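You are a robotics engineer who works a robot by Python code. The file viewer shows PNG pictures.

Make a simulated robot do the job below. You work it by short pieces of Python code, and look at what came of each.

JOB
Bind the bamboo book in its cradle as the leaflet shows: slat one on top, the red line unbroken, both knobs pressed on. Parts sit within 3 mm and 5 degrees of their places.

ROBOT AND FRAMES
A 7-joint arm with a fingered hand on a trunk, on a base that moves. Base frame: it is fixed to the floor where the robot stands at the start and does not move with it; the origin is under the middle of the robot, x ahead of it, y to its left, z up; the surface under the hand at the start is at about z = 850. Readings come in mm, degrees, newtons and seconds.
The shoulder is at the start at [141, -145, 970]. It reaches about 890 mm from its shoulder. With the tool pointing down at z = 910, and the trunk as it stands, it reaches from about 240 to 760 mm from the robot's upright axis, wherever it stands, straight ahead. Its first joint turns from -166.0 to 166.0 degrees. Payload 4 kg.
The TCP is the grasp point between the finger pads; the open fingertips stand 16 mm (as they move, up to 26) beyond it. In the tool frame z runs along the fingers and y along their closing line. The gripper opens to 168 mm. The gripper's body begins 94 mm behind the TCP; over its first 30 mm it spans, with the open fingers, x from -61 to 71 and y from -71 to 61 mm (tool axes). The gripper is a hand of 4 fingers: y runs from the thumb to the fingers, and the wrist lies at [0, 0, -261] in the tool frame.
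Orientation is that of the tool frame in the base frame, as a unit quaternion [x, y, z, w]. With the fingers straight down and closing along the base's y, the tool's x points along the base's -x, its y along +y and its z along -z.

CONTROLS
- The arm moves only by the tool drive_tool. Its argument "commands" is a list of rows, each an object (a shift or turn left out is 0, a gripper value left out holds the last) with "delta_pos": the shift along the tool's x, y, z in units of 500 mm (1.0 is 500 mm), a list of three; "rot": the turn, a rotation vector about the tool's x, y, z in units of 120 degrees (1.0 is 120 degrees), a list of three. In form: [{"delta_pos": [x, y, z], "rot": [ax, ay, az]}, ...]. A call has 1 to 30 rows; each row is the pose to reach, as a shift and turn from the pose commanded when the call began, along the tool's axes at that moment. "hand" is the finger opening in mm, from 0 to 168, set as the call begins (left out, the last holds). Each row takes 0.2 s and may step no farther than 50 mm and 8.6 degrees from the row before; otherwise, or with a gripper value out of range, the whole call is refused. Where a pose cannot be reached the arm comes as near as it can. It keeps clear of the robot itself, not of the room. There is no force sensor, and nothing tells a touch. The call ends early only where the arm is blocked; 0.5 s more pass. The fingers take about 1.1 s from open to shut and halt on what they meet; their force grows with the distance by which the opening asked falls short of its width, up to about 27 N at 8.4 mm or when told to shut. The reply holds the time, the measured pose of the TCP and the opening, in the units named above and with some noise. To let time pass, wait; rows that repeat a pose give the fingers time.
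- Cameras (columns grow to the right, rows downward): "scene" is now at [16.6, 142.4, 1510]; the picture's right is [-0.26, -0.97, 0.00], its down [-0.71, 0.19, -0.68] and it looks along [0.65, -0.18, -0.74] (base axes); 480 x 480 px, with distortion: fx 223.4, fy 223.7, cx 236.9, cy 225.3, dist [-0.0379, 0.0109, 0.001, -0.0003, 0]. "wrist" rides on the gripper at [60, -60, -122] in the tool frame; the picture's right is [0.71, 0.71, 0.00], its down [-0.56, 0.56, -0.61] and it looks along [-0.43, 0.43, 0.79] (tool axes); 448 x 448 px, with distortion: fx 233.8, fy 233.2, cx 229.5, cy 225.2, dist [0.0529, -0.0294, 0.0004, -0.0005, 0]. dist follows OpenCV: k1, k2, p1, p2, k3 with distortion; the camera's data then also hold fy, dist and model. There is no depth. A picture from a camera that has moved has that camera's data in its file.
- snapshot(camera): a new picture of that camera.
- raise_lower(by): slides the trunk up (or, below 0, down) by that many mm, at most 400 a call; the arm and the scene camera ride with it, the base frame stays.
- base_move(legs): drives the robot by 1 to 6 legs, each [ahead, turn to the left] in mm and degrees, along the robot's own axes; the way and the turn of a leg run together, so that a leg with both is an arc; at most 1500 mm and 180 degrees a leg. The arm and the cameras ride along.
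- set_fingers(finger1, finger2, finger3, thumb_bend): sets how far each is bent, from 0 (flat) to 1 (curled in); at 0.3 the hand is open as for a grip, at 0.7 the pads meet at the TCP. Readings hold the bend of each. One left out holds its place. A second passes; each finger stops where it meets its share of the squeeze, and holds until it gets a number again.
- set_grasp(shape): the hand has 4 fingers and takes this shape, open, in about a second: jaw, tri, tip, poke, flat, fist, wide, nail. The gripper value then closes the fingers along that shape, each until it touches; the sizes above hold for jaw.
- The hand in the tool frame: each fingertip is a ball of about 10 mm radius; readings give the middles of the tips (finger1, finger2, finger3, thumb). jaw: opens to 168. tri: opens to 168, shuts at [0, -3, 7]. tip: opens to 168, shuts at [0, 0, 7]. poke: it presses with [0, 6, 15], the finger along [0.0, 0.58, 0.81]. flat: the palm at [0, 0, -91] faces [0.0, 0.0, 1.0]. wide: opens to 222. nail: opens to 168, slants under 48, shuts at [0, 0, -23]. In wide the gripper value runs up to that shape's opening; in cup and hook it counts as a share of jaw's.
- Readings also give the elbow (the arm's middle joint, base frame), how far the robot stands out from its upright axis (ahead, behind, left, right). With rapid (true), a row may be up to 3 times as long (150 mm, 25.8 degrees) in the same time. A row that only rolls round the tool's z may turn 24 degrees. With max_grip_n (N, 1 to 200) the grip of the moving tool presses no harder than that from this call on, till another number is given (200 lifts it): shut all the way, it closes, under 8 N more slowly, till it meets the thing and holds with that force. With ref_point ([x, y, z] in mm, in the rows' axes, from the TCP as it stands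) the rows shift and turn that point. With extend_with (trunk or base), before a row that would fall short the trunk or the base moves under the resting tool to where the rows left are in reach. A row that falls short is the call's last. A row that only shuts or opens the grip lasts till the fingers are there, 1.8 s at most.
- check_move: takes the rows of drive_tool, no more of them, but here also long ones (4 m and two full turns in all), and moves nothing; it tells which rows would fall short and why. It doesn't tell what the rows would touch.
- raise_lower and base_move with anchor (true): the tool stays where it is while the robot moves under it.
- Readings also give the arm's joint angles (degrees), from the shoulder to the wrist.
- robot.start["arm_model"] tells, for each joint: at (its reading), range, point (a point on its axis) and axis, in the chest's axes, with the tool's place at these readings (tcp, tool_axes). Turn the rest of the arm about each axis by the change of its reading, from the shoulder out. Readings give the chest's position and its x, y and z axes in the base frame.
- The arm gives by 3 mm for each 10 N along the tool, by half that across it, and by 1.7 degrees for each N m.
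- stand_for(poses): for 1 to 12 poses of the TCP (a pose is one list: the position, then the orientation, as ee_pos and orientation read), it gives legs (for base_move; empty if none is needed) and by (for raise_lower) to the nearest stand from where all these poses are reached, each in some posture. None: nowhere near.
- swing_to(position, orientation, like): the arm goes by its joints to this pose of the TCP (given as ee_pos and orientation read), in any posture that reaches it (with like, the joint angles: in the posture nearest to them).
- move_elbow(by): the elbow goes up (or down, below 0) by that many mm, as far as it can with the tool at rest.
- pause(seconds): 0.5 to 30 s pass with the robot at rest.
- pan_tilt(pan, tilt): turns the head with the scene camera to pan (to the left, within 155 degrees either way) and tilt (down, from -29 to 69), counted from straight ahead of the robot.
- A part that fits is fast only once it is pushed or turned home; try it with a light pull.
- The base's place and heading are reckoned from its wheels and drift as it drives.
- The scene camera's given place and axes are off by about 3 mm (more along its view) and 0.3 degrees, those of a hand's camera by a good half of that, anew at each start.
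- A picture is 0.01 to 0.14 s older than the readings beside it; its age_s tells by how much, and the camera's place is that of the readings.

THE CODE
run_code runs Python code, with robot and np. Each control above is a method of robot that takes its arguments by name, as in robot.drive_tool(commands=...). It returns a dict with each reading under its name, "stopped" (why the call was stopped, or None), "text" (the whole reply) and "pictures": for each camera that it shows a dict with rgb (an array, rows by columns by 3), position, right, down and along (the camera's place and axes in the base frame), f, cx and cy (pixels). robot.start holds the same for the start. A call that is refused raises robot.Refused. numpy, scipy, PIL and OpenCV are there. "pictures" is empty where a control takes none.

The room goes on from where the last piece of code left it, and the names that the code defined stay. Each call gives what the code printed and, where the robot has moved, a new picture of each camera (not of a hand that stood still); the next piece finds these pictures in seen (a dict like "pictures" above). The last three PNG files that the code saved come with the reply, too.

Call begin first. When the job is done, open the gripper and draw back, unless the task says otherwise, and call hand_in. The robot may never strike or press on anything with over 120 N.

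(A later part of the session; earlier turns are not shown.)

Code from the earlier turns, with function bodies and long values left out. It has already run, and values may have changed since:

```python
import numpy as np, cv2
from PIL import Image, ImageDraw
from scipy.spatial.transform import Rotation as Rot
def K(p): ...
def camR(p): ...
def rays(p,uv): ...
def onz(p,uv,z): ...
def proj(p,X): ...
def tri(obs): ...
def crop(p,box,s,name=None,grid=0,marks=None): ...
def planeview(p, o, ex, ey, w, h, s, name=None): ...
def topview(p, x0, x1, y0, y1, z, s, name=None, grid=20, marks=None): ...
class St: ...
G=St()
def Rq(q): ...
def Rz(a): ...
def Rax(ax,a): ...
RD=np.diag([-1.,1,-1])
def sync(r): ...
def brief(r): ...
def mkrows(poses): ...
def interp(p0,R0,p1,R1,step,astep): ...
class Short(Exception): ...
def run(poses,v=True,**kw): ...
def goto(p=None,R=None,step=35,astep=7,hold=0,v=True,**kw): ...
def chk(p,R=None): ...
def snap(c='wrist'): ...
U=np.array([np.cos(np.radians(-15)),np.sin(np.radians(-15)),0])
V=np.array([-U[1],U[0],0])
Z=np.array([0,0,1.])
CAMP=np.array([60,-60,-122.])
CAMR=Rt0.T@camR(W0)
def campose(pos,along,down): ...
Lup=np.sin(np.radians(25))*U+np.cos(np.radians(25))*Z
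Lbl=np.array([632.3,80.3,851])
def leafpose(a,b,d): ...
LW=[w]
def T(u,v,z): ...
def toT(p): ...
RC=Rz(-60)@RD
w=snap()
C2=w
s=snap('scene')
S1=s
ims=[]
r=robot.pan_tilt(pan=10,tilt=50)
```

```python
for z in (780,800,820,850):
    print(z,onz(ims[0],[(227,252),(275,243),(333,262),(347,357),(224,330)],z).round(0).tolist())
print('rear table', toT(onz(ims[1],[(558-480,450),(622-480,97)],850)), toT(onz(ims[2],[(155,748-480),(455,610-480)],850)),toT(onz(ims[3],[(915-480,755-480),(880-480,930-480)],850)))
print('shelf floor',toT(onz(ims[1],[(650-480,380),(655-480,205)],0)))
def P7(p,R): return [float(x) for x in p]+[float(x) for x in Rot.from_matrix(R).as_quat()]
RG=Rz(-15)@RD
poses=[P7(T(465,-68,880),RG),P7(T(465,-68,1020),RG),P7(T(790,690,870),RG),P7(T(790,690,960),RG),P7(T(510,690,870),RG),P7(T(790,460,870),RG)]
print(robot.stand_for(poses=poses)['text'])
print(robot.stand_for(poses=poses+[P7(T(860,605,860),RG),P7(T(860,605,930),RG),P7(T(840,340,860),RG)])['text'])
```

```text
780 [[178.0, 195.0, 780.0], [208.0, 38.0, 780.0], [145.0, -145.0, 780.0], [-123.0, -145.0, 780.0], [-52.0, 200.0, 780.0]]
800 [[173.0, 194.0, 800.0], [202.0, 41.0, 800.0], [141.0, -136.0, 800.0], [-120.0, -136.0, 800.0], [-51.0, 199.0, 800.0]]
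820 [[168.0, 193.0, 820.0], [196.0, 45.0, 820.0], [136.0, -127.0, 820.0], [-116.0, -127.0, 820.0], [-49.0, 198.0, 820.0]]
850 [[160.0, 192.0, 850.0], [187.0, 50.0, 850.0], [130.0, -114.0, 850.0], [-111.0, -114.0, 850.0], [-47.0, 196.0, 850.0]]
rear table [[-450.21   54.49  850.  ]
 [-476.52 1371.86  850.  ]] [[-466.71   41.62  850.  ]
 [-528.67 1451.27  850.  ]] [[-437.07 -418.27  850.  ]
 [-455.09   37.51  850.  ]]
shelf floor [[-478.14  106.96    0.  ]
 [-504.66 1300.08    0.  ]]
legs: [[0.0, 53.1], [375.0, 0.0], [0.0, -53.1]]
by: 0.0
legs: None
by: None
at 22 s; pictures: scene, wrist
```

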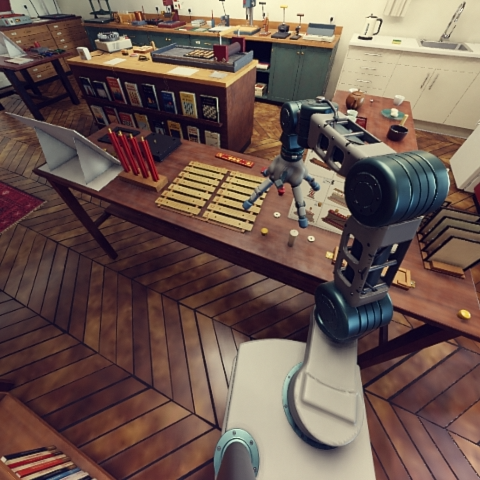

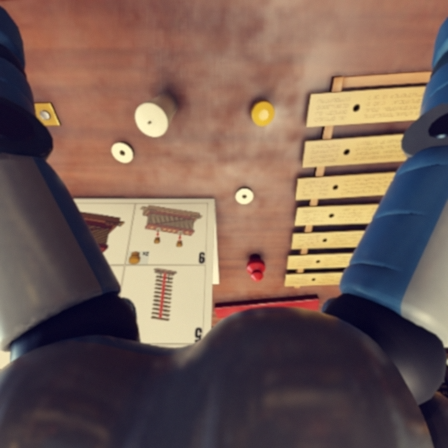

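```python
goto([450,30,1120],RC)
r=robot.set_grasp(shape='tip'); print(r['text'])
r=robot.base_move(legs=[[0,63],[365,0],[0,-78]]); print(r['text']); sync(r)
r=robot.pan_tilt(pan=0,tilt=55)
```

```text
t 23.9 ee [450.4, 31.7, 1120.3] err [0.4 1.7 0.3] rerr [ 0.08 -0.31  0.25] w 221.9 J [20.4, -41.3, -14.4, 98.0, 0.7, 96.2, -9.9] stopped None
t: 24.8
ee_pos: [450.4, 31.6, 1120.3]
orientation: [0.498, 0.867, 0.001, 0.0]
width: 167.7
shape: tip
bend: [0.05, 0.29, 0.05, 0.29]
fingertips: [[124.0, 0.1, -11.1], [-0.5, 94.8, 5.8], [-123.7, 0.5, -12.3], [-0.4, -93.9, 6.3]]
joint angles: [20.3, -41.2, -14.2, 97.8, 0.4, 96.4, -9.7]
elbow: [186.2, -67.7, 1315.1]
trunk travel left (down, up): [-534.0, 56.0]
robot x, y, heading: [-1.1, 2.7, 0.0]
stands out: [547.0, 255.0, 267.0, 267.0]
chest position: [-1.0, -0.4, 1049.6]
chest axes: [[1.0, 0.0, 0.0], [0.0, 1.0, 0.0], [0.0, 0.0, 1.0]]
head pan, tilt: [10.0, 49.9]
t: 33.3
ee_pos: [622.7, 236.6, 1119.9]
orientation: [0.611, 0.791, 0.0, 0.0]
width: 167.7
shape: tip
bend: [0.05, 0.29, 0.05, 0.29]
fingertips: [[124.0, 0.1, -11.1], [-0.1, 93.7, 6.9], [-123.7, 0.5, -12.3], [-0.4, -93.9, 6.3]]
joint angles: [20.2, -41.2, -14.2, 98.0, 0.5, 96.3, -9.7]
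elbow: [344.7, 208.9, 1313.2]
trunk travel left (down, up): [-534.0, 56.0]
robot x, y, heading: [179.7, 326.6, -15.4]
stands out: [547.0, 264.0, 267.0, 267.0]
chest position: [179.8, 325.4, 1049.4]
chest axes: [[0.9637, -0.267, 0.0], [0.267, 0.9637, -0.0001], [0.0, 0.0001, 1.0]]
head pan, tilt: [10.0, 49.9]
at 34 s; pictures: scene, wrist
```

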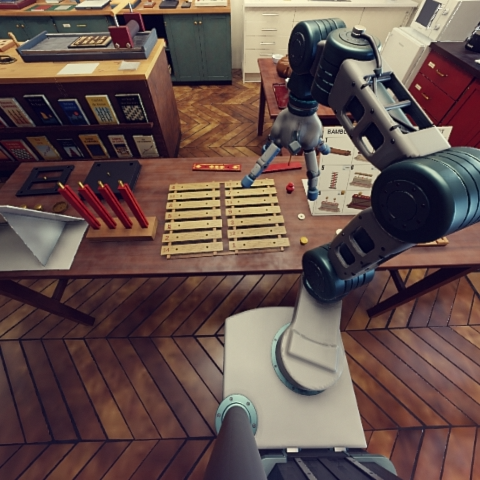

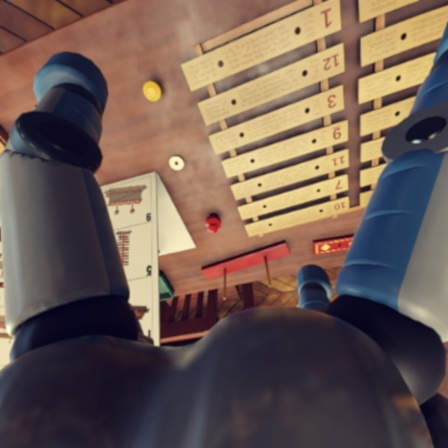

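```python
S2=snap('scene')
print(toT(onz(S2,[(100,276),(290,270),(440,266)],850)))
p,R=campose(T(560,520,1200),-U*0.7-Z*0.7-V*0.2,Z); print(toT(p),R[:,2]); print(chk(p,R))
```

```text
[[ 370.32  946.35  850.  ]
 [ 387.86  355.55  850.  ]
 [ 395.81 -133.87  850.  ]]
[ 462.4   492.18 1091.44] [-0.14 -0.   -0.99]
every row is in reach
fingertips at the last pose, as now bent (base frame): [[664.0, 269.0, 1090.0], [508.0, 287.0, 1093.0], [487.0, 441.0, 1115.0], [638.0, 422.0, 1075.0]]
at 34 s; pictures: scene, wrist
```

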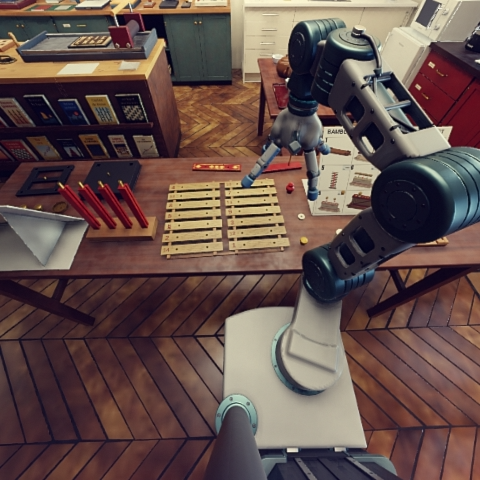

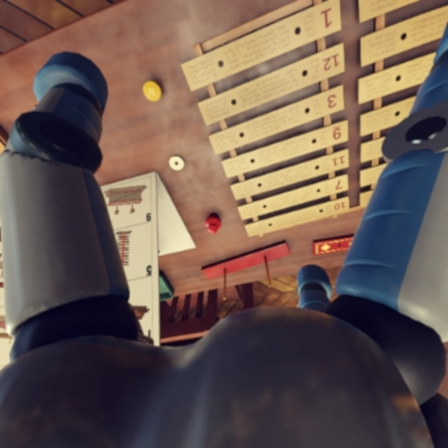

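```python
goto(p,R); w=snap(); B1=w; crop(w,(0,0,448,448),2.5,'a.png',grid=50);
```

```text
t 39.3 ee [572.9, 355.0, 1091.7] err [-1.13 -0.73  0.26] rerr [ 0.08  0.18 -0.09] w 167.7 J [-17.0, -14.3, -23.7, 111.8, 12.7, 100.2, 137.2] stopped None
at 39 s; pictures: scene, wrist, a.png
```

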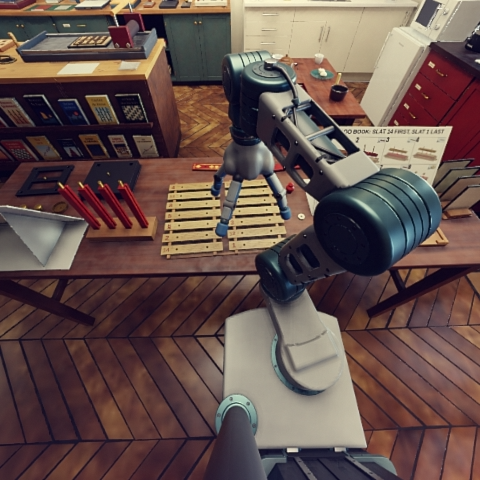

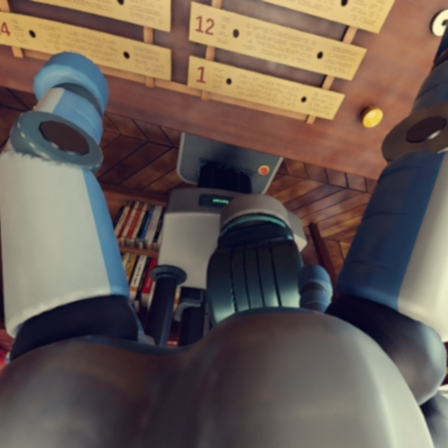

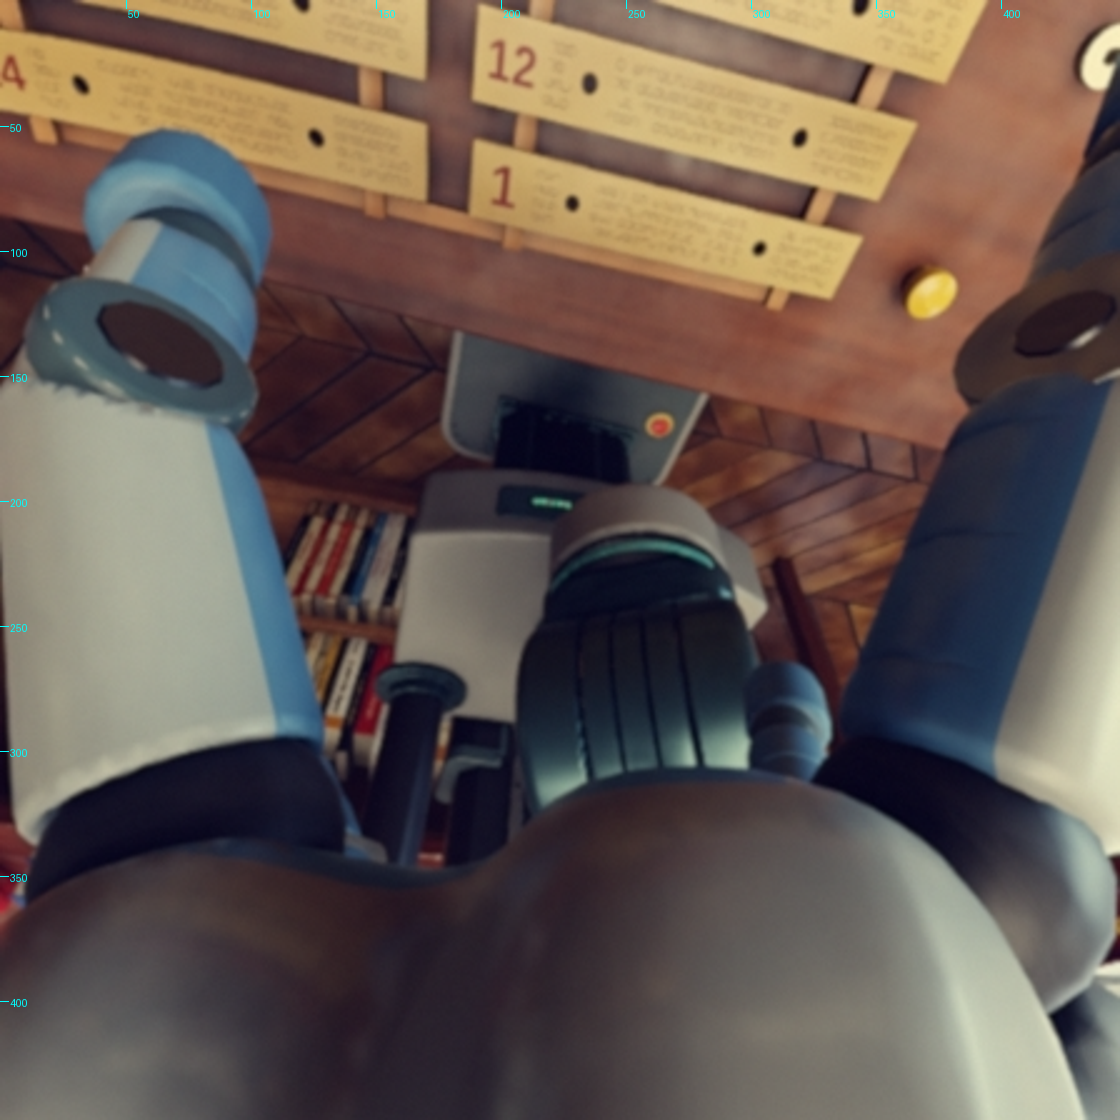

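```python
S3=seen['scene']
X,e=tri([(S3,(225,319)),(B1,(166,213))]); print(toT(X),e)
print(toT(onz(S3,[(225,319),(250,310),(268,308),(336,319)],X[2])))
print('table edge',toT(onz(B1,[(120,115),(230,145),(370,178)],850)))
print('hole',[ (toT(x[0]),x[1]) for x in [tri([(B1,(303.5,98.5)),(C2,(356.3,108))])]])
def tview(p,u0,u1,v0,v1,z,s,name=None,grid=20,marks=None):
    im=Image.fromarray(planeview(p,T(u1,v1,z),-V,-U,v1-v0,u1-u0,s))
    d=ImageDraw.Draw(im)
    if grid:
        for y in range((int(v0)//grid+1)*grid,int(v1),grid):
            X=(v1-y)*s; d.line([X,0,X,8],fill=(0,255,255)); d.text((X+2,8),str(y),fill=(0,255,255))
        for x in range((int(u0)//grid+1)*grid,int(u1),grid):
            Y=(u1-x)*s; d.line([0,Y,8,Y],fill=(0,255,255)); d.text((10,Y-4),str(x),fill=(0,255,255))
    if marks is not None:
        for m in marks:
            X=(v1-m[1])*s;Y=(u1-m[0])*s
            d.line([X-5,Y,X+5,Y],fill=(0,255,0));d.line([X,Y-5,X,Y+5],fill=(0,255,0))
    if name: im.save(name)
    return im
tview(S2,380,960,150,850,862,1.8,'a.png',50);
```

```text
[237.73 552.38 880.43] [np.float64(0.47541783663304704), np.float64(0.702100651948405)]
[[237.79 553.63 880.43]
 [260.33 487.02 880.43]
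 [265.13 438.2  880.43]
 [234.44 260.4  880.43]]
table edge [[384.57 632.8  850.  ]
 [385.23 469.66 850.  ]
 [392.16 215.69 850.  ]]
hole [(array([474.97, 396.57, 857.74]), [np.float64(3.615522891871252), np.float64(4.695259728845542)])]
at 39 s; pictures: a.png
```

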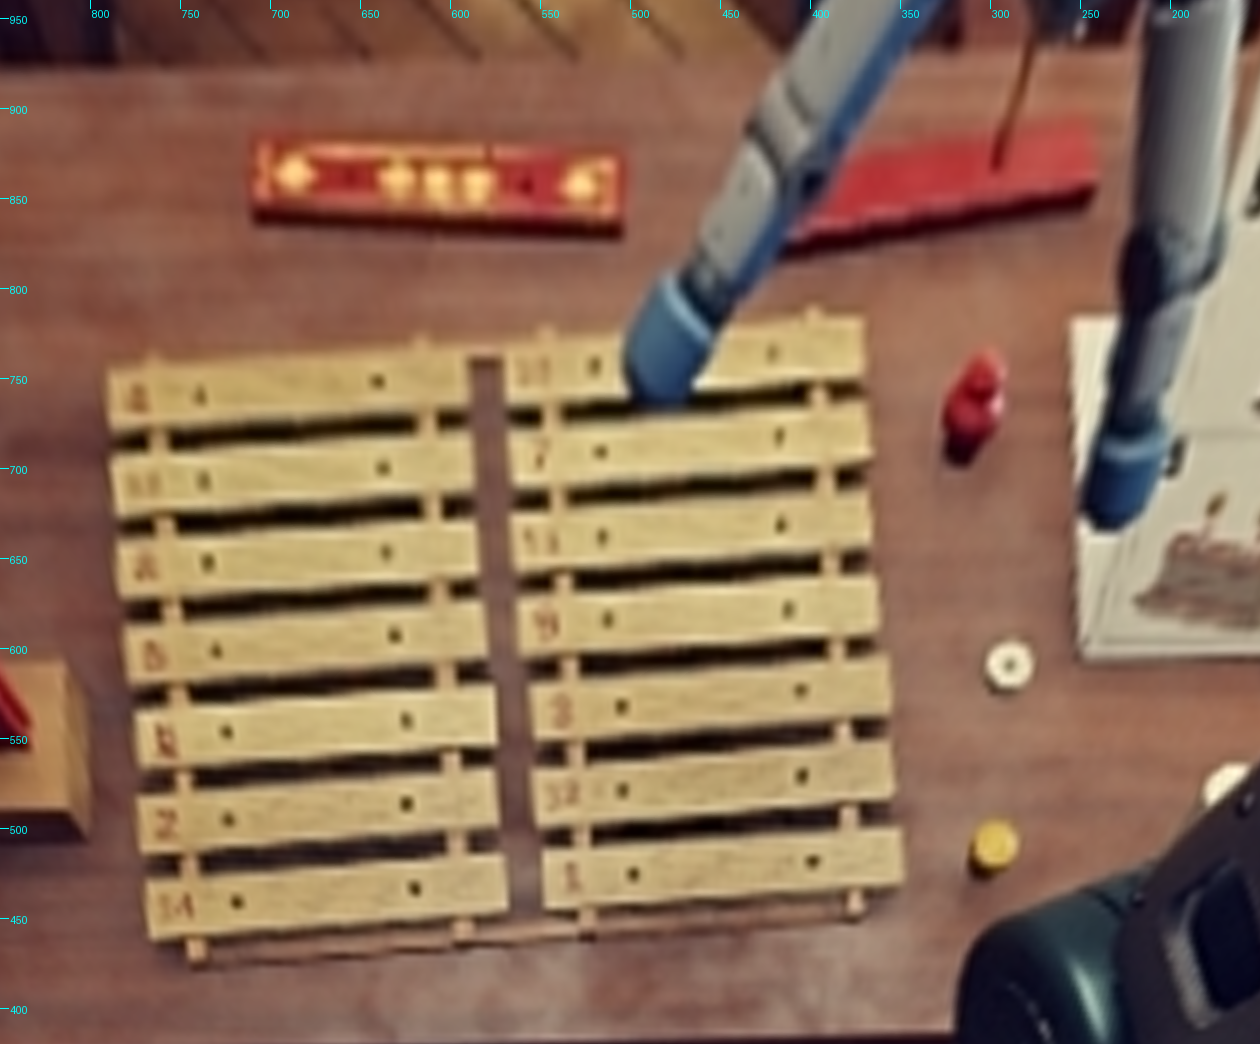

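```python
goto(T(520,480,1110),RC)
r=robot.base_move(legs=[[85,0]]); print(r['text']); sync(r)
r=robot.set_grasp(shape='wide')
SV=[]
for (u,v) in [(600,460),(760,460),(760,660),(600,650)]:
    goto(T(u,v,1060 if v>600 else 1020),RC); SV.append(snap())
Image.fromarray(np.vstack([np.hstack([SV[3]['rgb'][::-1,::-1],SV[0]['rgb'][::-1,::-1]]),np.hstack([SV[2]['rgb'][::-1,::-1],SV[1]['rgb'][::-1,::-1]])])).resize((1344,1344),Image.BICUBIC).save('a.png')
```

```text
t 44.5 ee [626.5, 329.3, 1107.8] err [-0.01  0.24 -2.2 ] rerr [ 0.31  0.08 -0.  ] w 167.7 J [8.5, -44.7, -14.5, 100.4, 2.8, 94.1, -12.0] stopped None
t: 46.2
ee_pos: [707.6, 305.6, 1108.7]
orientation: [0.498, 0.867, 0.002, 0.0]
width: 167.7
shape: tip
bend: [0.05, 0.29, 0.05, 0.29]
fingertips: [[124.0, 0.1, -11.1], [-0.1, 93.7, 6.9], [-123.7, 0.5, -12.3], [-0.4, -93.9, 6.3]]
joint angles: [8.6, -44.5, -14.5, 100.3, 1.6, 94.1, -11.5]
elbow: [440.8, 206.4, 1311.1]
trunk travel left (down, up): [-533.0, 57.0]
robot x, y, heading: [253.8, 299.9, -15.7]
stands out: [535.0, 255.0, 267.0, 267.0]
chest position: [261.9, 303.6, 1049.0]
chest axes: [[0.9638, -0.2665, 0.0], [0.2665, 0.9638, -0.0001], [0.0, 0.0001, 1.0]]
head pan, tilt: [0.0, 55.0]
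t 48.1 ee [697.7, 288.7, 1017.1] err [-0.91 -0.33 -2.9 ] rerr [-0.    0.    0.25] w 221.8 J [12.2, -46.3, -16.8, 120.3, -0.3, 76.4, -11.2] stopped None
t 49.5 ee [852.1, 245.4, 1019.1] err [-1.06 -2.22 -0.9 ] rerr [0.11 0.2  0.25] w 221.8 J [10.5, -30.5, 14.2, 85.5, -1.0, 80.5, -24.7] stopped None
t 51.1 ee [903.2, 440.8, 1058.5] err [-1.72 -0.01 -1.5 ] rerr [-0.04  0.16  0.25] w 221.8 J [-11.4, -25.7, 32.5, 50.9, -0.1, 96.6, -8.3] stopped None
t 52.5 ee [748.2, 472.2, 1057.7] err [ 0.41 -0.36 -2.3 ] rerr [ 0.08 -0.31  0.1 ] w 221.8 J [-11.3, -41.3, 0.7, 95.0, 0.9, 84.0, 6.2] stopped None
at 52 s; pictures: scene, wrist, a.png
```

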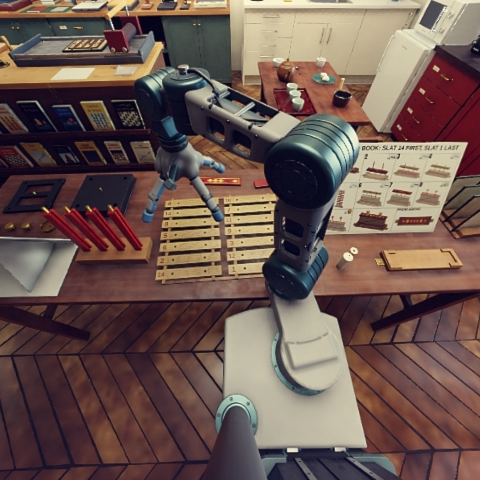

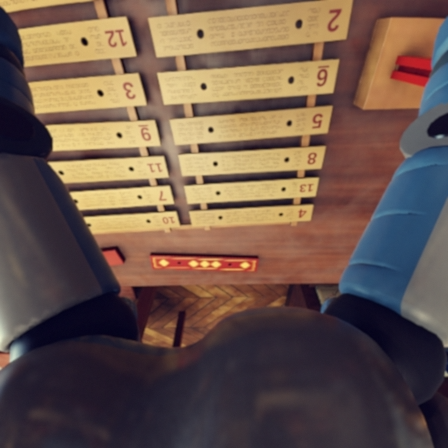

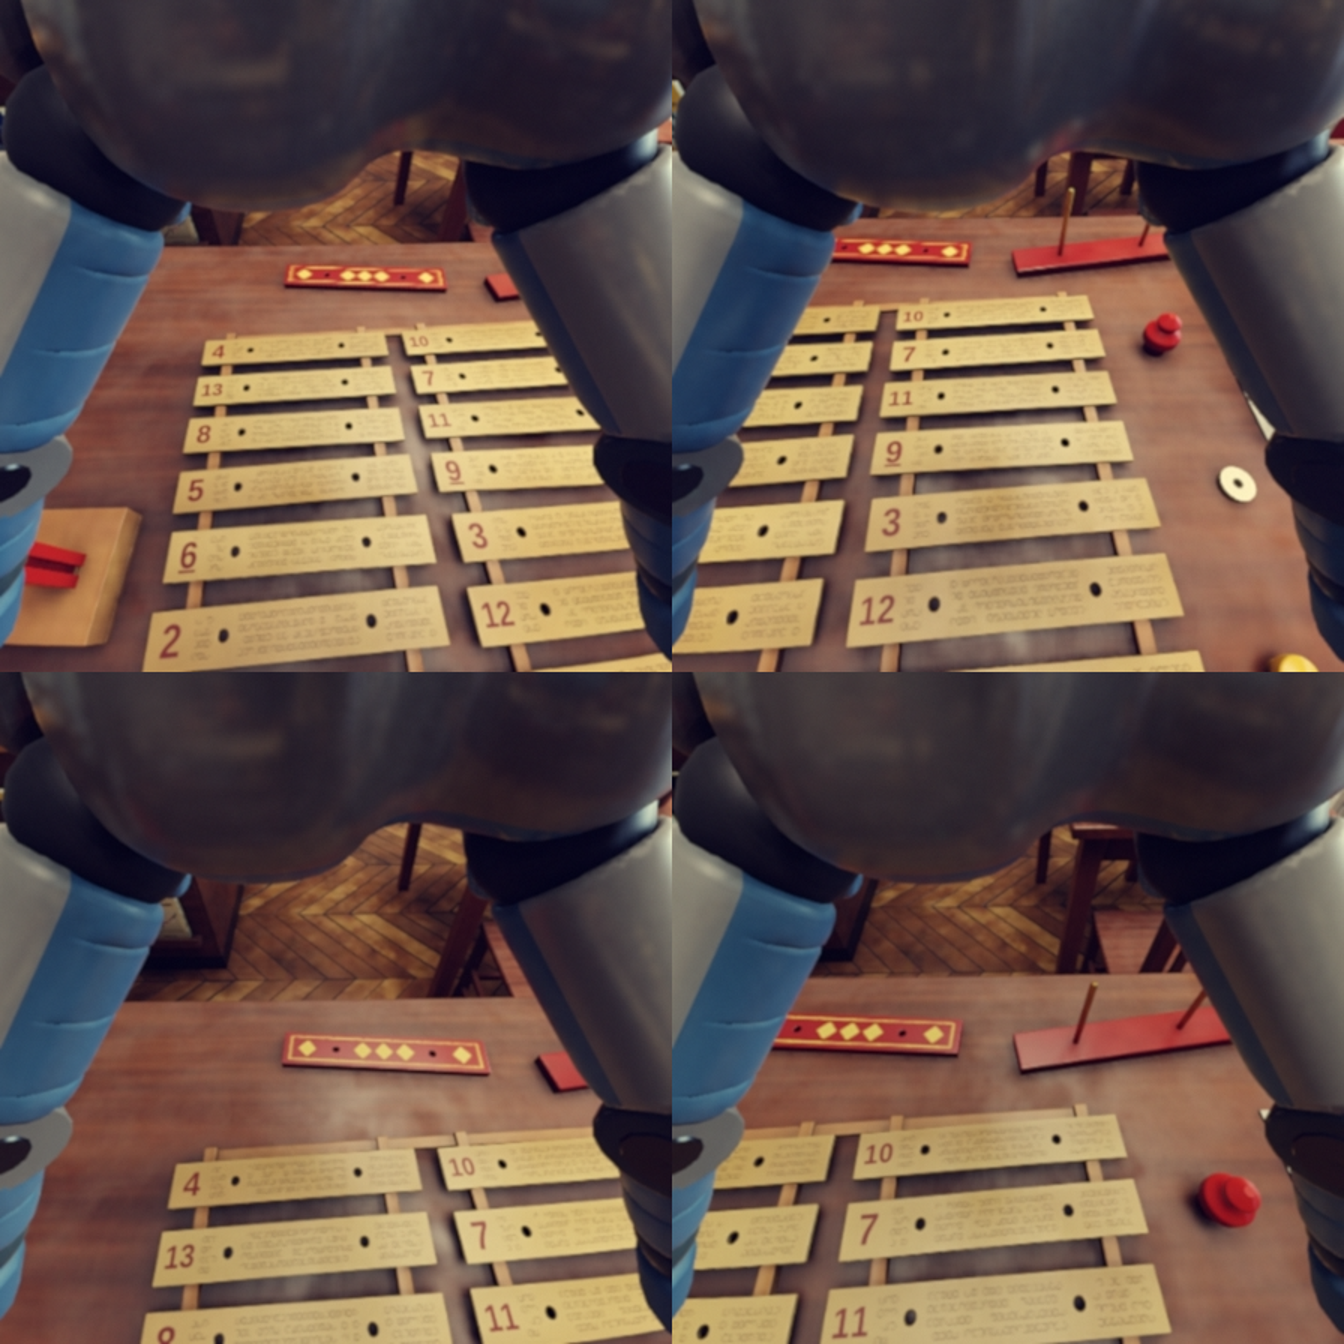

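```python
LOG=[]
def shot(n=1,tag=None):
    ps=[];ee=[];qs=[]
    for i in range(n):
        p=snap(); ps.append(p); ee.append(G.r['ee_pos']); qs.append(G.r['orientation'])
    q=dict(ps[-1]); q['rgb']=np.mean([x['rgb'].astype(float) for x in ps],0).round().astype(np.uint8)
    q['ee']=np.mean(ee,0); q['Rm']=Rot.from_quat(qs).mean().as_matrix(); q['cp']=G.p.copy(); q['cR']=G.R.copy(); q['tag']=tag; q['J']=G.r['joint angles']; q['tips']=np.array(G.r['fingertips']); q['w']=G.r['width']
    LOG.append(q); return q
for i in range(6):
    p=snap(); print(G.r['t'],G.r['ee_pos'],G.r['orientation'],p['position'],p['along'],G.r['joint angles'])
CAL=[]
for (u,v,z,yaw) in [(560,600,1060,-60),(560,520,980,-60),(560,520,980,-15),(600,520,980,30),(600,560,980,75),(640,540,980,120),(700,540,980,75),(700,540,980,-15),(700,540,960,-60),(680,560,980,-105),(640,560,980,-150),(560,560,980,-195),(520,560,960,-105),(500,560,960,-60)]:
    print(chk(T(u,v,z),Rz(yaw)@RD)[:22],end=' ')
    goto(T(u,v,z),Rz(yaw)@RD,hold=1); CAL.append(shot())
```

```text
Traceback (most recent call last):
  File "code14", line 11, in <module>
    p=snap(); print(G.r['t'],G.r['ee_pos'],G.r['orientation'],p['position'],p['along'],G.r['joint angles'])
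                    ~~~^^^^^
KeyError: 't'
at 52 s; pictures: none, as the robot has not moved
```

```python
print(G.r.keys(),G.r['text'])
for i in range(5):
    p=snap(); print(p['position'],p['along'],p['right'],p['age_s'])
for i in range(5):
    r=robot.pause(seconds=0.5); print(r['t'],r['ee_pos'],r['orientation'],r['joint angles'],r['chest position'])
p=snap(); print(p['position'],p['along'],p['right'],p['age_s'])
print(G.p,G.p+G.R@CAMP)
```

```text
dict_keys(['stopped', 'text', 'taken', 'pictures']) taken
[ 663.9  494.3 1178.4] [ 0.6  -0.16 -0.79] [0.26 0.97 0.  ] 0.047
[ 663.9  494.3 1178.4] [ 0.6  -0.16 -0.79] [0.26 0.97 0.  ] 0.047
[ 663.9  494.3 1178.4] [ 0.6  -0.16 -0.79] [0.26 0.97 0.  ] 0.047
[ 663.9  494.3 1178.4] [ 0.6  -0.16 -0.79] [0.26 0.97 0.  ] 0.047
[ 663.9  494.3 1178.4] [ 0.6  -0.16 -0.79] [0.26 0.97 0.  ] 0.047
53.0 [748.6, 472.0, 1057.7] [0.499, 0.867, 0.0, -0.001] [-11.3, -40.9, 1.0, 94.6, -0.4, 84.3, 6.9] [261.9, 303.6, 1049.2]
53.5 [748.6, 472.3, 1057.5] [0.499, 0.867, 0.0, -0.001] [-11.3, -40.9, 1.1, 94.7, -0.5, 84.2, 7.0] [261.9, 303.7, 1049.2]
54.0 [748.6, 472.3, 1057.6] [0.499, 0.867, 0.0, -0.001] [-11.3, -40.9, 1.1, 94.7, -0.5, 84.2, 7.0] [261.9, 303.7, 1049.2]
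54.5 [748.6, 472.3, 1057.6] [0.499, 0.867, 0.0, -0.001] [-11.3, -40.9, 1.1, 94.7, -0.5, 84.2, 7.0] [261.9, 303.7, 1049.2]
55.0 [748.6, 472.3, 1057.6] [0.499, 0.867, 0.0, -0.001] [-11.3, -40.9, 1.1, 94.7, -0.5, 84.2, 7.0] [261.9, 303.7, 1049.2]
[ 665.8  494.  1177.8] [ 0.59 -0.16 -0.79] [0.26 0.97 0.  ] 0.022
[ 747.79  472.56 1060.  ] [ 665.83  494.52 1182.  ]
at 55 s; pictures: scene, wrist
```

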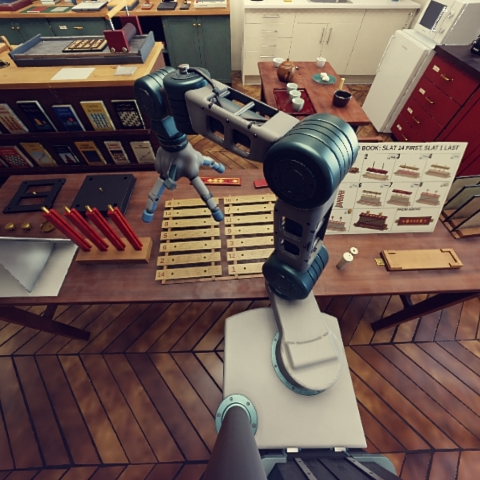

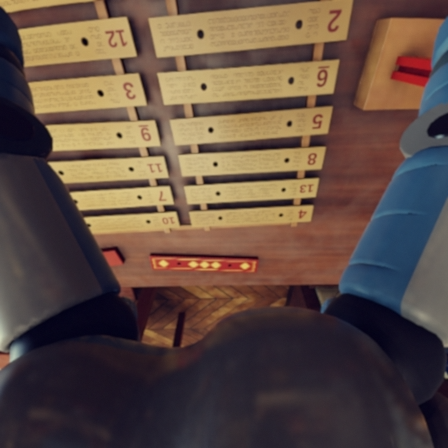

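```python
def snap(c='wrist'):
    return robot.snapshot(camera=c)['pictures'][c]
def shot(tag=None,wait=0.5):
    if wait: G.r=robot.pause(seconds=wait)
    q=dict(snap()); r=G.r
    q['ee']=np.array(r['ee_pos']); q['Rm']=Rq(r['orientation']); q['cp']=G.p.copy(); q['cR']=G.R.copy(); q['tag']=tag; q['J']=r['joint angles']; q['tips']=np.array(r['fingertips']); q['w']=r['width']
    LOG.append(q); return q
CAL=[]
for (u,v,z,yaw) in [(560,600,1060,-60),(560,520,980,-60),(560,520,980,-15),(600,520,980,30),(600,560,980,75),(700,540,980,75),(700,540,980,-15),(700,540,960,-60),(680,560,980,-105),(640,560,980,-150),(560,560,980,-195),(520,560,960,-105),(500,560,960,-60)]:
    t=chk(T(u,v,z),Rz(yaw)@RD)
    if not t.startswith('every'): print(u,v,z,yaw,t); continue
    goto(T(u,v,z),Rz(yaw)@RD,v=False); q=shot(); CAL.append(q)
    print(q['ee']-q['cp'],np.degrees(Rot.from_matrix(q['Rm']@q['cR'].T).as_rotvec()),q['Rm'].T@(q['position']-q['ee']),np.degrees(Rot.from_matrix(camR(q)@CAMR.T@q['Rm'].T).as_rotvec()),q['J'])
```

```text
[ 0.09  0.88 -1.5 ] [-0.   -0.    0.25] [  60.71  -62.41 -121.6 ] [ 0.06 -0.04 -0.08] [-8.1, -45.9, -11.5, 107.4, -0.4, 84.1, 8.7]
[-2.7  -2.34  0.7 ] [ 0.1  -0.06  0.25] [  61.03  -60.35 -120.54] [-0.05  0.01 -0.2 ] [2.2, -48.8, -19.0, 129.7, -0.2, 69.3, 1.1]
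[-0.5  -0.44  0.3 ] [0.01 0.11 0.07] [  60.87  -59.87 -120.06] [-0.03  0.08  0.04] [6.9, -55.7, -15.6, 127.1, -0.3, 68.7, -41.5]
[-0.44 -0.29 -0.8 ] [-0.03  0.11  0.27] [  60.14  -60.73 -121.12] [-0.04  0.05 -0.11] [12.5, -57.1, -6.7, 118.6, 0.0, 68.1, -91.1]
[ 0.21 -1.03 -1.9 ] [-0.16  0.02  0.21] [  59.7   -60.4  -122.91] [ 0.15  0.06 -0.05] [11.5, -61.0, -0.8, 112.2, 0.1, 68.6, -131.2]
[-0.91  0.27  0.5 ] [-0.   -0.    0.21] [  60.53  -61.39 -120.5 ] [ 0.02  0.08 -0.13] [12.7, -48.9, 12.6, 95.8, 0.1, 71.7, -144.6]
[ 0.99 -0.53  0.9 ] [-0.13 -0.1   0.18] [  61.35  -60.16 -118.93] [ 0.1  -0.02 -0.21] [3.5, -36.7, 8.7, 101.1, 0.4, 70.2, -57.8]
[-0.11 -0.03 -0.4 ] [ 0.1  -0.06 -0.16] [  60.63  -60.65 -120.54] [-0.09 -0.06  0.04] [0.9, -32.8, 8.9, 105.0, -0.2, 66.0, -13.3]
[-0.57  0.28 -0.2 ] [ 0.02  0.16 -0.11] [  61.15  -61.41 -120.95] [-0.04 -0.05 -0.06] [-7.5, -25.7, 4.0, 106.9, -0.2, 69.2, 33.0]
[ 0.57 -0.67 -0.6 ] [ 0.19  0.17 -0.09] [  62.6   -61.02 -120.79] [-0.14  0.01 -0.11] [-15.0, -18.1, -4.6, 116.6, -0.5, 68.2, 78.2]
[ 0.14 -0.68 -0.7 ] [-0.01 -0.11 -0.17] [  59.52  -61.49 -119.27] [-0.06  0.1   0.09] [-27.0, -9.2, -21.6, 132.3, 0.3, 69.3, 125.5]
[ 0.38 -0.03 -0.4 ] [-0.25 -0.05 -0.21] [  59.56  -60.23 -121.46] [0.05 0.03 0.03] [-16.0, -35.8, -24.2, 138.2, 0.4, 66.2, 51.2]
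[-1.3   1.19 -0.3 ] [0.   0.   0.16] [  60.09  -60.04 -119.5 ] [-0.04 -0.15 -0.11] [-11.7, -47.5, -25.2, 138.8, 0.1, 66.4, 13.5]
at 85 s; pictures: scene, wrist
```

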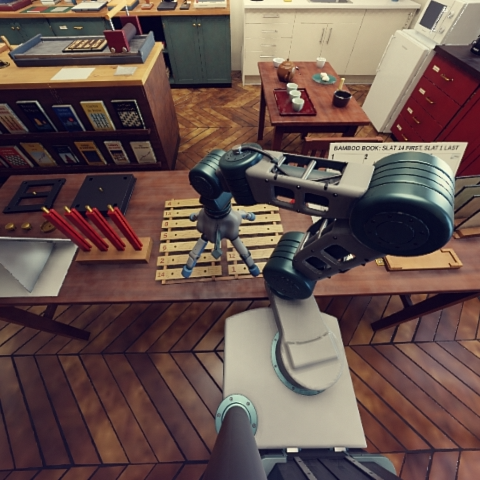

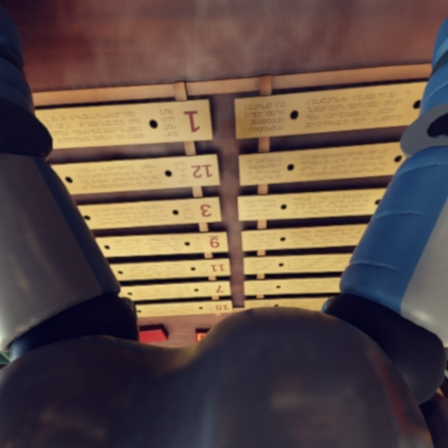

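```python
from scipy.optimize import least_squares
from scipy import ndimage as ndi
def dark_blobs(q,ch=0):
    a=q['rgb'].astype(np.float32); g=a[...,0]*0.5+a[...,1]*0.5
    bg=cv2.morphologyEx(g,cv2.MORPH_CLOSE,cv2.getStructuringElement(cv2.MORPH_ELLIPSE,(17,17)))
    d=(bg-g)/np.maximum(bg,1)
    lab,n=ndi.label(d>0.42); out=[]
    for i,sl in enumerate(ndi.find_objects(lab)):
        m=lab==i+1; A=m.sum()
        h=sl[0].stop-sl[0].start; w=sl[1].stop-sl[1].start
        if A<5 or A>200 or max(h,w)>18 or A<0.55*h*w: continue
        ring=ndi.binary_dilation(m,iterations=4)&~ndi.binary_dilation(m,iterations=2)
        c=np.median(a[ring],0)
        if not(c[0]>130 and c[1]>0.75*c[0] and c[2]<0.8*c[1]) or np.percentile(g[ring],10)<0.7*np.median(g[ring]): continue
        m2=ndi.binary_dilation(m,iterations=2); B=np.median(g[ring]); lo=np.percentile(g[m],30)
        wt=np.clip((B-g)/(B-lo),0,1); wt=np.clip((wt-0.2)/0.6,0,1)*m2
        yy,xx=np.nonzero(m2); ww=wt[m2]
        out.append((np.sum(xx*ww)/ww.sum(),np.sum(yy*ww)/ww.sum(),ww.sum()))
    return np.array(out).reshape(-1,3)
names=[14,2,6,5,8,13,4,1,12,3,9,11,7,10]
H0=[]
for c,(a,b) in enumerate([((459,718),(467,619)),((474,497),(481,398))]):
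    for i in range(7):
        for h in (a,b): H0.append([h[0]+47.2*i,h[1]+3.5*i])
H0=np.array(H0)
obs=[]
for k,q in enumerate(CAL):
    B=dark_blobs(q)
    X=toT(onz(q,B[:,:2],860))[:,:2]
    D=np.linalg.norm(X[:,None]-H0[None],axis=2); j=D.argmin(1)
    ok=D.min(1)<14
    print(k,len(B),ok.sum(),np.mean(X[ok]-H0[j[ok]],0))
    for b,jj in zip(B[ok],j[ok]): obs.append((k,jj,b[0],b[1],b[2]))
obs=np.array(obs); print(np.bincount(obs[:,1].astype(int),minlength=28))
def mkcam(q,p,R,cp=None,cr=None):
    cp=G.camp if cp is None else cp; cr=G.camr if cr is None else cr
    Rc=R@cr; o=dict(q); o['position']=p+R@cp; o['right'],o['down'],o['along']=Rc.T; return o
def unpack(x):
    return x[:3],x[3:6],x[6],x[7:63].reshape(28,2),x[63:].reshape(-1,6)
def res(x,full=False):
    cp,cr,z,H,E=unpack(x); out=[]
    Cr=CAMR@Rot.from_rotvec(np.radians(cr)).as_matrix()
    for k,q in enumerate(CAL):
        o=obs[obs[:,0]==k]; j=o[:,1].astype(int)
        c=mkcam(q,q['cp']+E[k,:3],Rot.from_rotvec(np.radians(E[k,3:])).as_matrix()@q['cR'],CAMP+cp,Cr)
        X=H[j,0:1]*U+H[j,1:2]*V+z*Z
        out.append(((proj(c,X)-o[:,2:4])/0.2).ravel())
    if full: return np.concatenate(out)*0.2
    Em=E-E.mean(0)
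    meas=np.array([np.r_[q['ee']-q['cp'],np.degrees(Rot.from_matrix(q['Rm']@q['cR'].T).as_rotvec())] for q in CAL])
    out+= [(Em[:,:3]/0.5).ravel(),(Em[:,3:]/0.15).ravel(),((E-meas)[:,:3]/0.8).ravel(),((E-meas)[:,3:]/0.15).ravel(),cp/2.5,cr/0.25,(H-H0).ravel()/50]
    return np.concatenate(out)
x0=np.r_[np.zeros(6),860,H0.ravel(),np.zeros(6*len(CAL))]
sol=least_squares(res,x0,loss='soft_l1',f_scale=2); cp,cr,z,H,E=unpack(sol.x)
print('rms',res(sol.x,True).std(),cp,cr,z); print(E)
for i,n in enumerate(names):
    a,b=H[2*i],H[2*i+1]; print(n,(a+b)/2,np.linalg.norm(a-b).round(2),np.degrees(np.arctan2(-(a-b)[0],(a-b)[1])).round(2))
```

```text
0 23 22 [-4.17 -4.18]
1 20 20 [-3.28 -3.41]
2 21 19 [-2.12 -2.37]
3 17 17 [-1.34 -1.72]
4 20 18 [-3.32 -0.86]
5 19 18 [-4.11 -0.55]
6 14 13 [-3.46 -2.38]
7 13 12 [-4.49 -3.32]
8 18 14 [-5.63 -2.97]
9 27 20 [-3.63 -2.44]
10 19 16 [-3.91 -1.75]
11 21 17 [-1.94 -4.51]
12 17 17 [-2.33 -2.99]
[ 1  9  4 10  5 11  3 13  3 12  3 10  2  8  9  5 11  7 11  7 13 10 13  9 12  9  9  4]
rms 0.3126295493723531 [-0.34  0.77  0.06] [-0.05  0.11  0.06] 866.1785100506819
[[-0.38 -0.06 -0.8   0.11 -0.02  0.22]
 [-2.23 -2.16  0.75  0.07 -0.06  0.23]
 [-0.6   0.13 -0.34  0.01  0.18  0.16]
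 [-0.99 -0.15  0.06 -0.12  0.04  0.18]
 [ 0.5  -0.14  0.38 -0.01 -0.    0.16]
 [-0.35 -0.22  0.53  0.05  0.04  0.14]
 [ 0.16 -0.13 -0.47 -0.04 -0.12  0.11]
 [ 0.14 -0.19 -0.67  0.14 -0.08 -0.09]
 [-0.71  0.05 -0.37  0.09  0.11 -0.11]
 [ 0.33 -0.26 -0.84  0.17  0.15 -0.09]
 [-0.25 -0.27 -1.36  0.11 -0.06 -0.11]
 [ 0.44 -0.33 -0.57 -0.23 -0.06 -0.15]
 [-0.    0.19 -0.01  0.04 -0.07  0.2 ]]
14 [460.99 665.36] 99.94 4.38
2 [507.63 670.12] 99.91 4.56
6 [554.47 670.06] 99.42 3.75
5 [601.17 676.08] 99.76 4.46
8 [647.99 680.41] 99.74 3.23
13 [694.76 682.82] 99.79 3.89
4 [741.75 685.39] 99.59 3.55
1 [475.95 445.34] 99.39 3.97
12 [522.56 450.66] 99.27 4.57
3 [569.39 451.1 ] 99.61 4.54
9 [615.82 458.86] 99.55 3.35
11 [662.55 462.  ] 99.36 3.79
7 [709.43 462.85] 99.43 4.62
10 [756.23 466.11] 99.56 4.43
at 85 s; pictures: none, as the robot has not moved
```

```python
def res2(x):
    cp,cr,z,H,E=unpack(x)
    return np.r_[res(x),(np.linalg.norm(H[0::2]-H[1::2],axis=1)-100)/0.2]
sol=least_squares(res2,sol.x,loss='soft_l1',f_scale=2); cp,cr,z,H,E=unpack(sol.x)
rr=res(sol.x,True); print('rms',rr.std(),np.median(abs(rr)),cp,cr,z,E.mean(0))
G.camp=CAMP+cp; G.camr=CAMR@Rot.from_rotvec(np.radians(cr)).as_matrix(); ZS=z
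SL={}
for i,n in enumerate(names):
    a,b=H[2*i],H[2*i+1]; SL[n]=((a+b)/2,np.degrees(np.arctan2(-(a-b)[0],(a-b)[1])))
CC=[mkcam(q,q['cp']+E[k,:3],Rot.from_rotvec(np.radians(E[k,3:])).as_matrix()@q['cR']) for k,q in enumerate(CAL)]
tview(CC[12],430,560,470,640,ZS,7,'a.png',10,marks=H);
crop(CC[12],(130,70,330,250),6,'b.png');
crop(CC[10],(100,30,350,300),4.5,'c.png');
```

```text
rms 0.31798965897555953 0.05406916775573389 [-0.08  0.48  0.06] [-0.05  0.11  0.05] 865.2681697281575 [-0.31 -0.26 -0.28  0.01  0.01  0.07]
at 85 s; pictures: a.png, b.png, c.png
```

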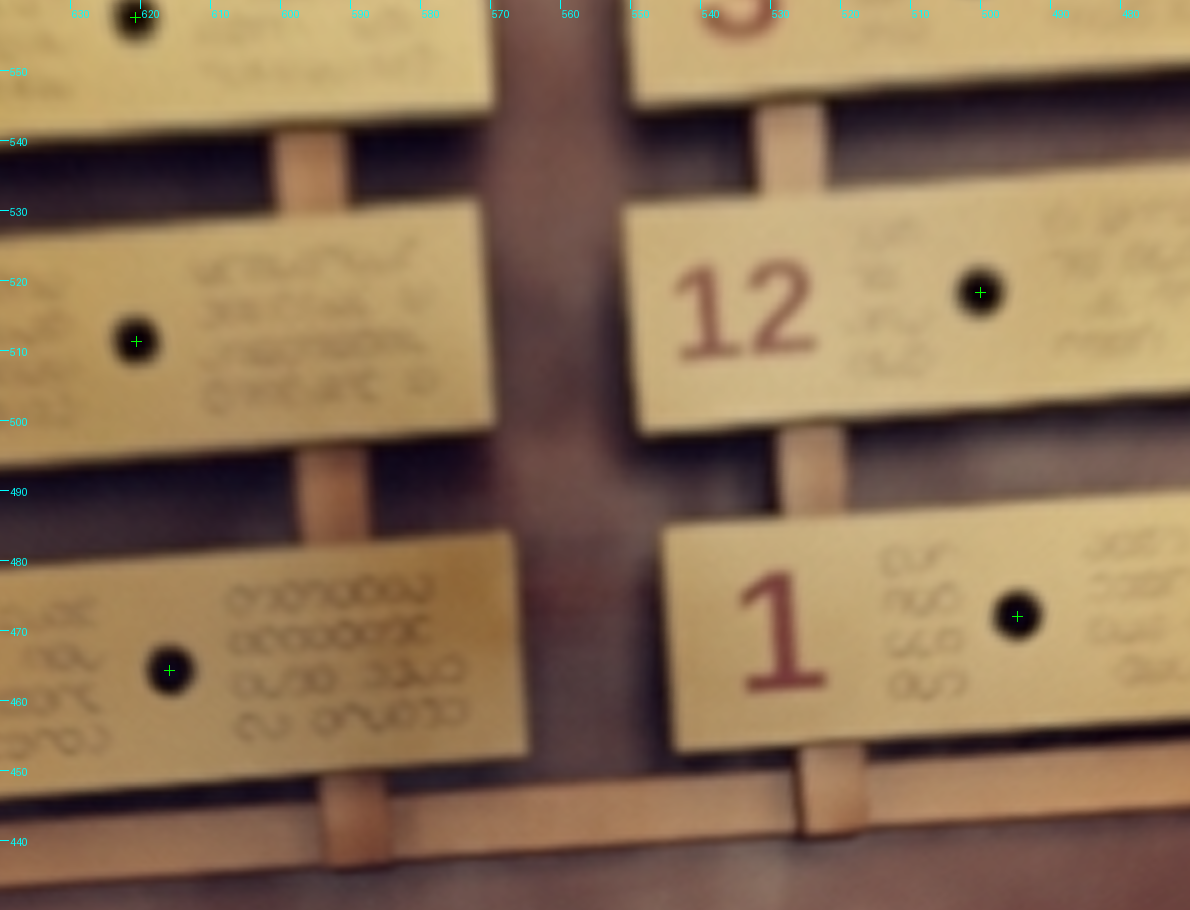

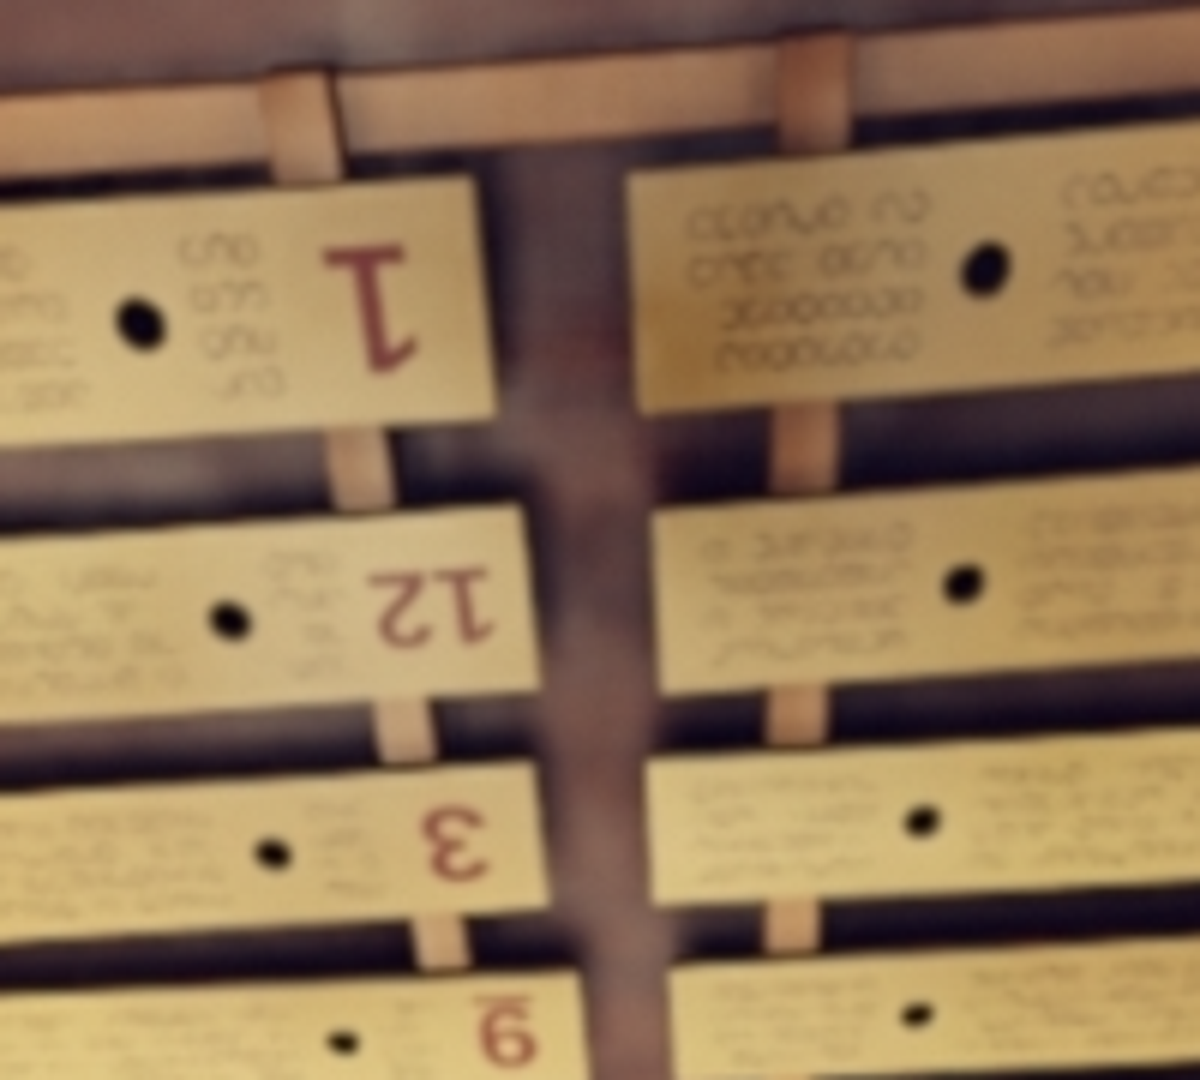

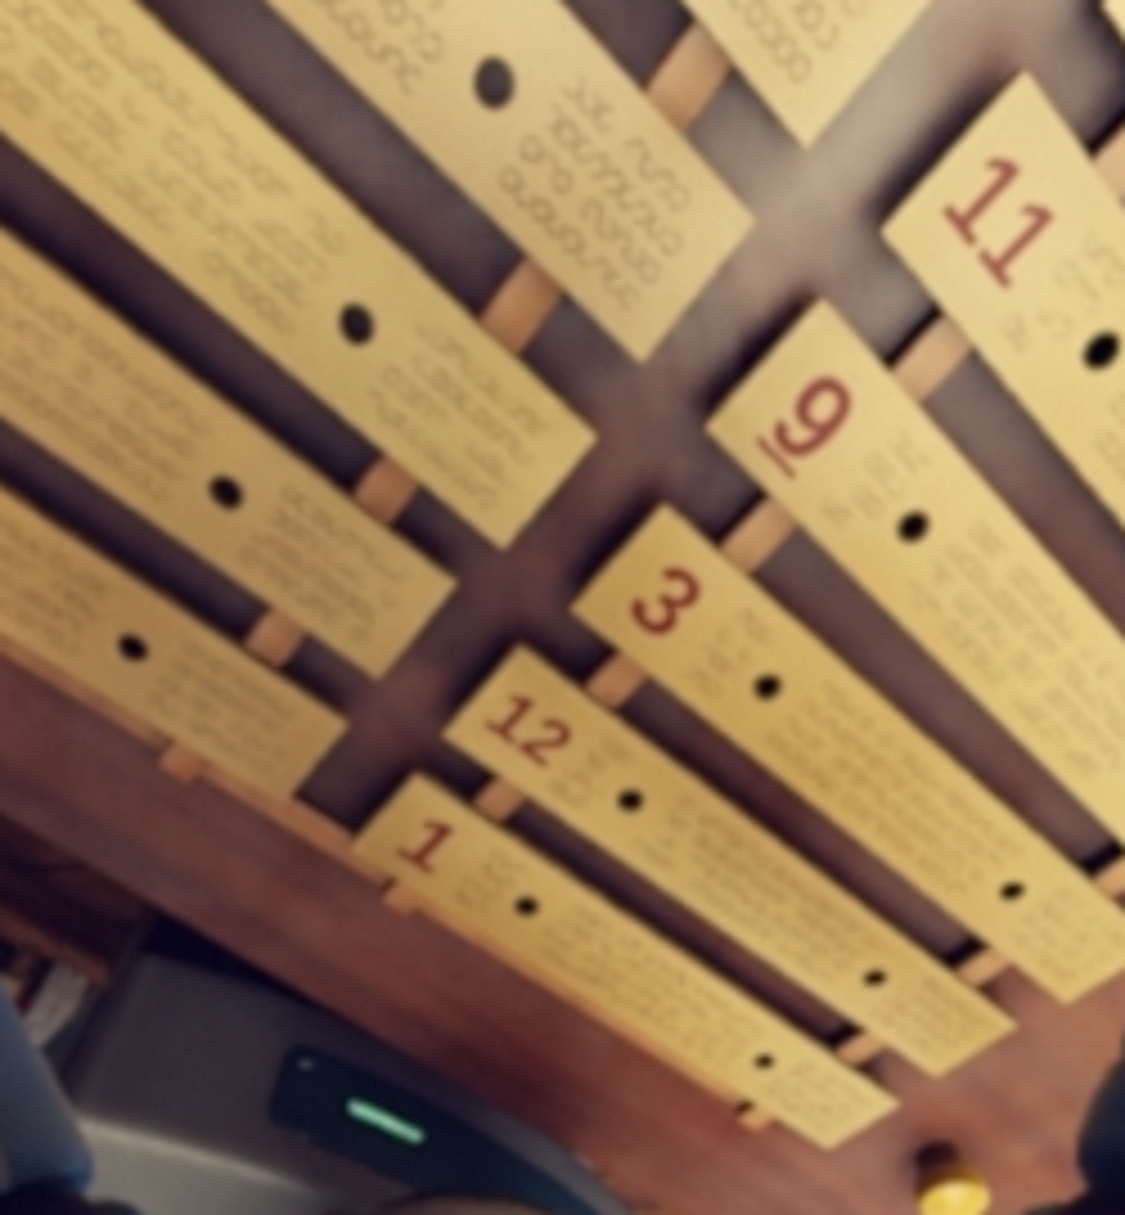

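```python
RG=Rz(-15)@RD
goto(T(520,520,1000),RG)
ims=[]
for sh,wd in [('tip',32),('nail',44),('nail',32),('jaw',55)]:
    r=robot.set_grasp(shape=sh); r=goto(hand=wd,hold=4,v=False); q=shot()
    print(sh,wd,G.r['width'],G.r['bend'],G.r['fingertips'])
    s=snap('scene'); c=proj(s,G.p+Z*40).astype(int)
    ims.append(np.hstack([q['rgb'],np.array(crop(s,(c[0]-56,c[1]-56,c[0]+56,c[1]+56),4))]))
Image.fromarray(np.vstack(ims[:2])).resize((1344,1344),Image.BICUBIC).save('a.png');Image.fromarray(np.vstack(ims[2:])).resize((1344,1344),Image.BICUBIC).save('b.png')
```

```text
t 87.1 ee [635.6, 367.2, 999.1] err [-1.27 -0.5  -0.9 ] rerr [0.14 0.21 0.3 ] w 221.8 J [1.0, -54.9, -25.7, 131.1, -0.7, 74.6, -36.3] stopped None
tip 32 31.5 [0.05, 0.63, 0.05, 0.63] [[123.8, -0.4, -12.1], [-0.1, 24.1, 6.2], [-123.7, 0.9, -11.7], [-0.9, -25.4, 7.3]]
nail 44 43.0 [0.04, 0.65, 0.04, 0.45] [[123.9, -0.5, -12.8], [-0.2, 30.3, -23.6], [-124.3, 0.2, -12.7], [-0.1, -30.9, -23.0]]
nail 32 32.5 [0.04, 0.7, 0.05, 0.45] [[123.9, -0.5, -12.8], [1.0, 24.8, -23.9], [-124.3, 0.2, -12.7], [1.2, -26.3, -24.1]]
jaw 55 54.1 [0.57, 0.57, 0.57, 0.57] [[37.3, 0.6, 5.9], [-0.4, 36.5, 7.9], [-37.5, 0.3, 6.1], [0.0, -36.7, 6.9]]
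at 105 s; pictures: scene, wrist, a.png, b.png
```

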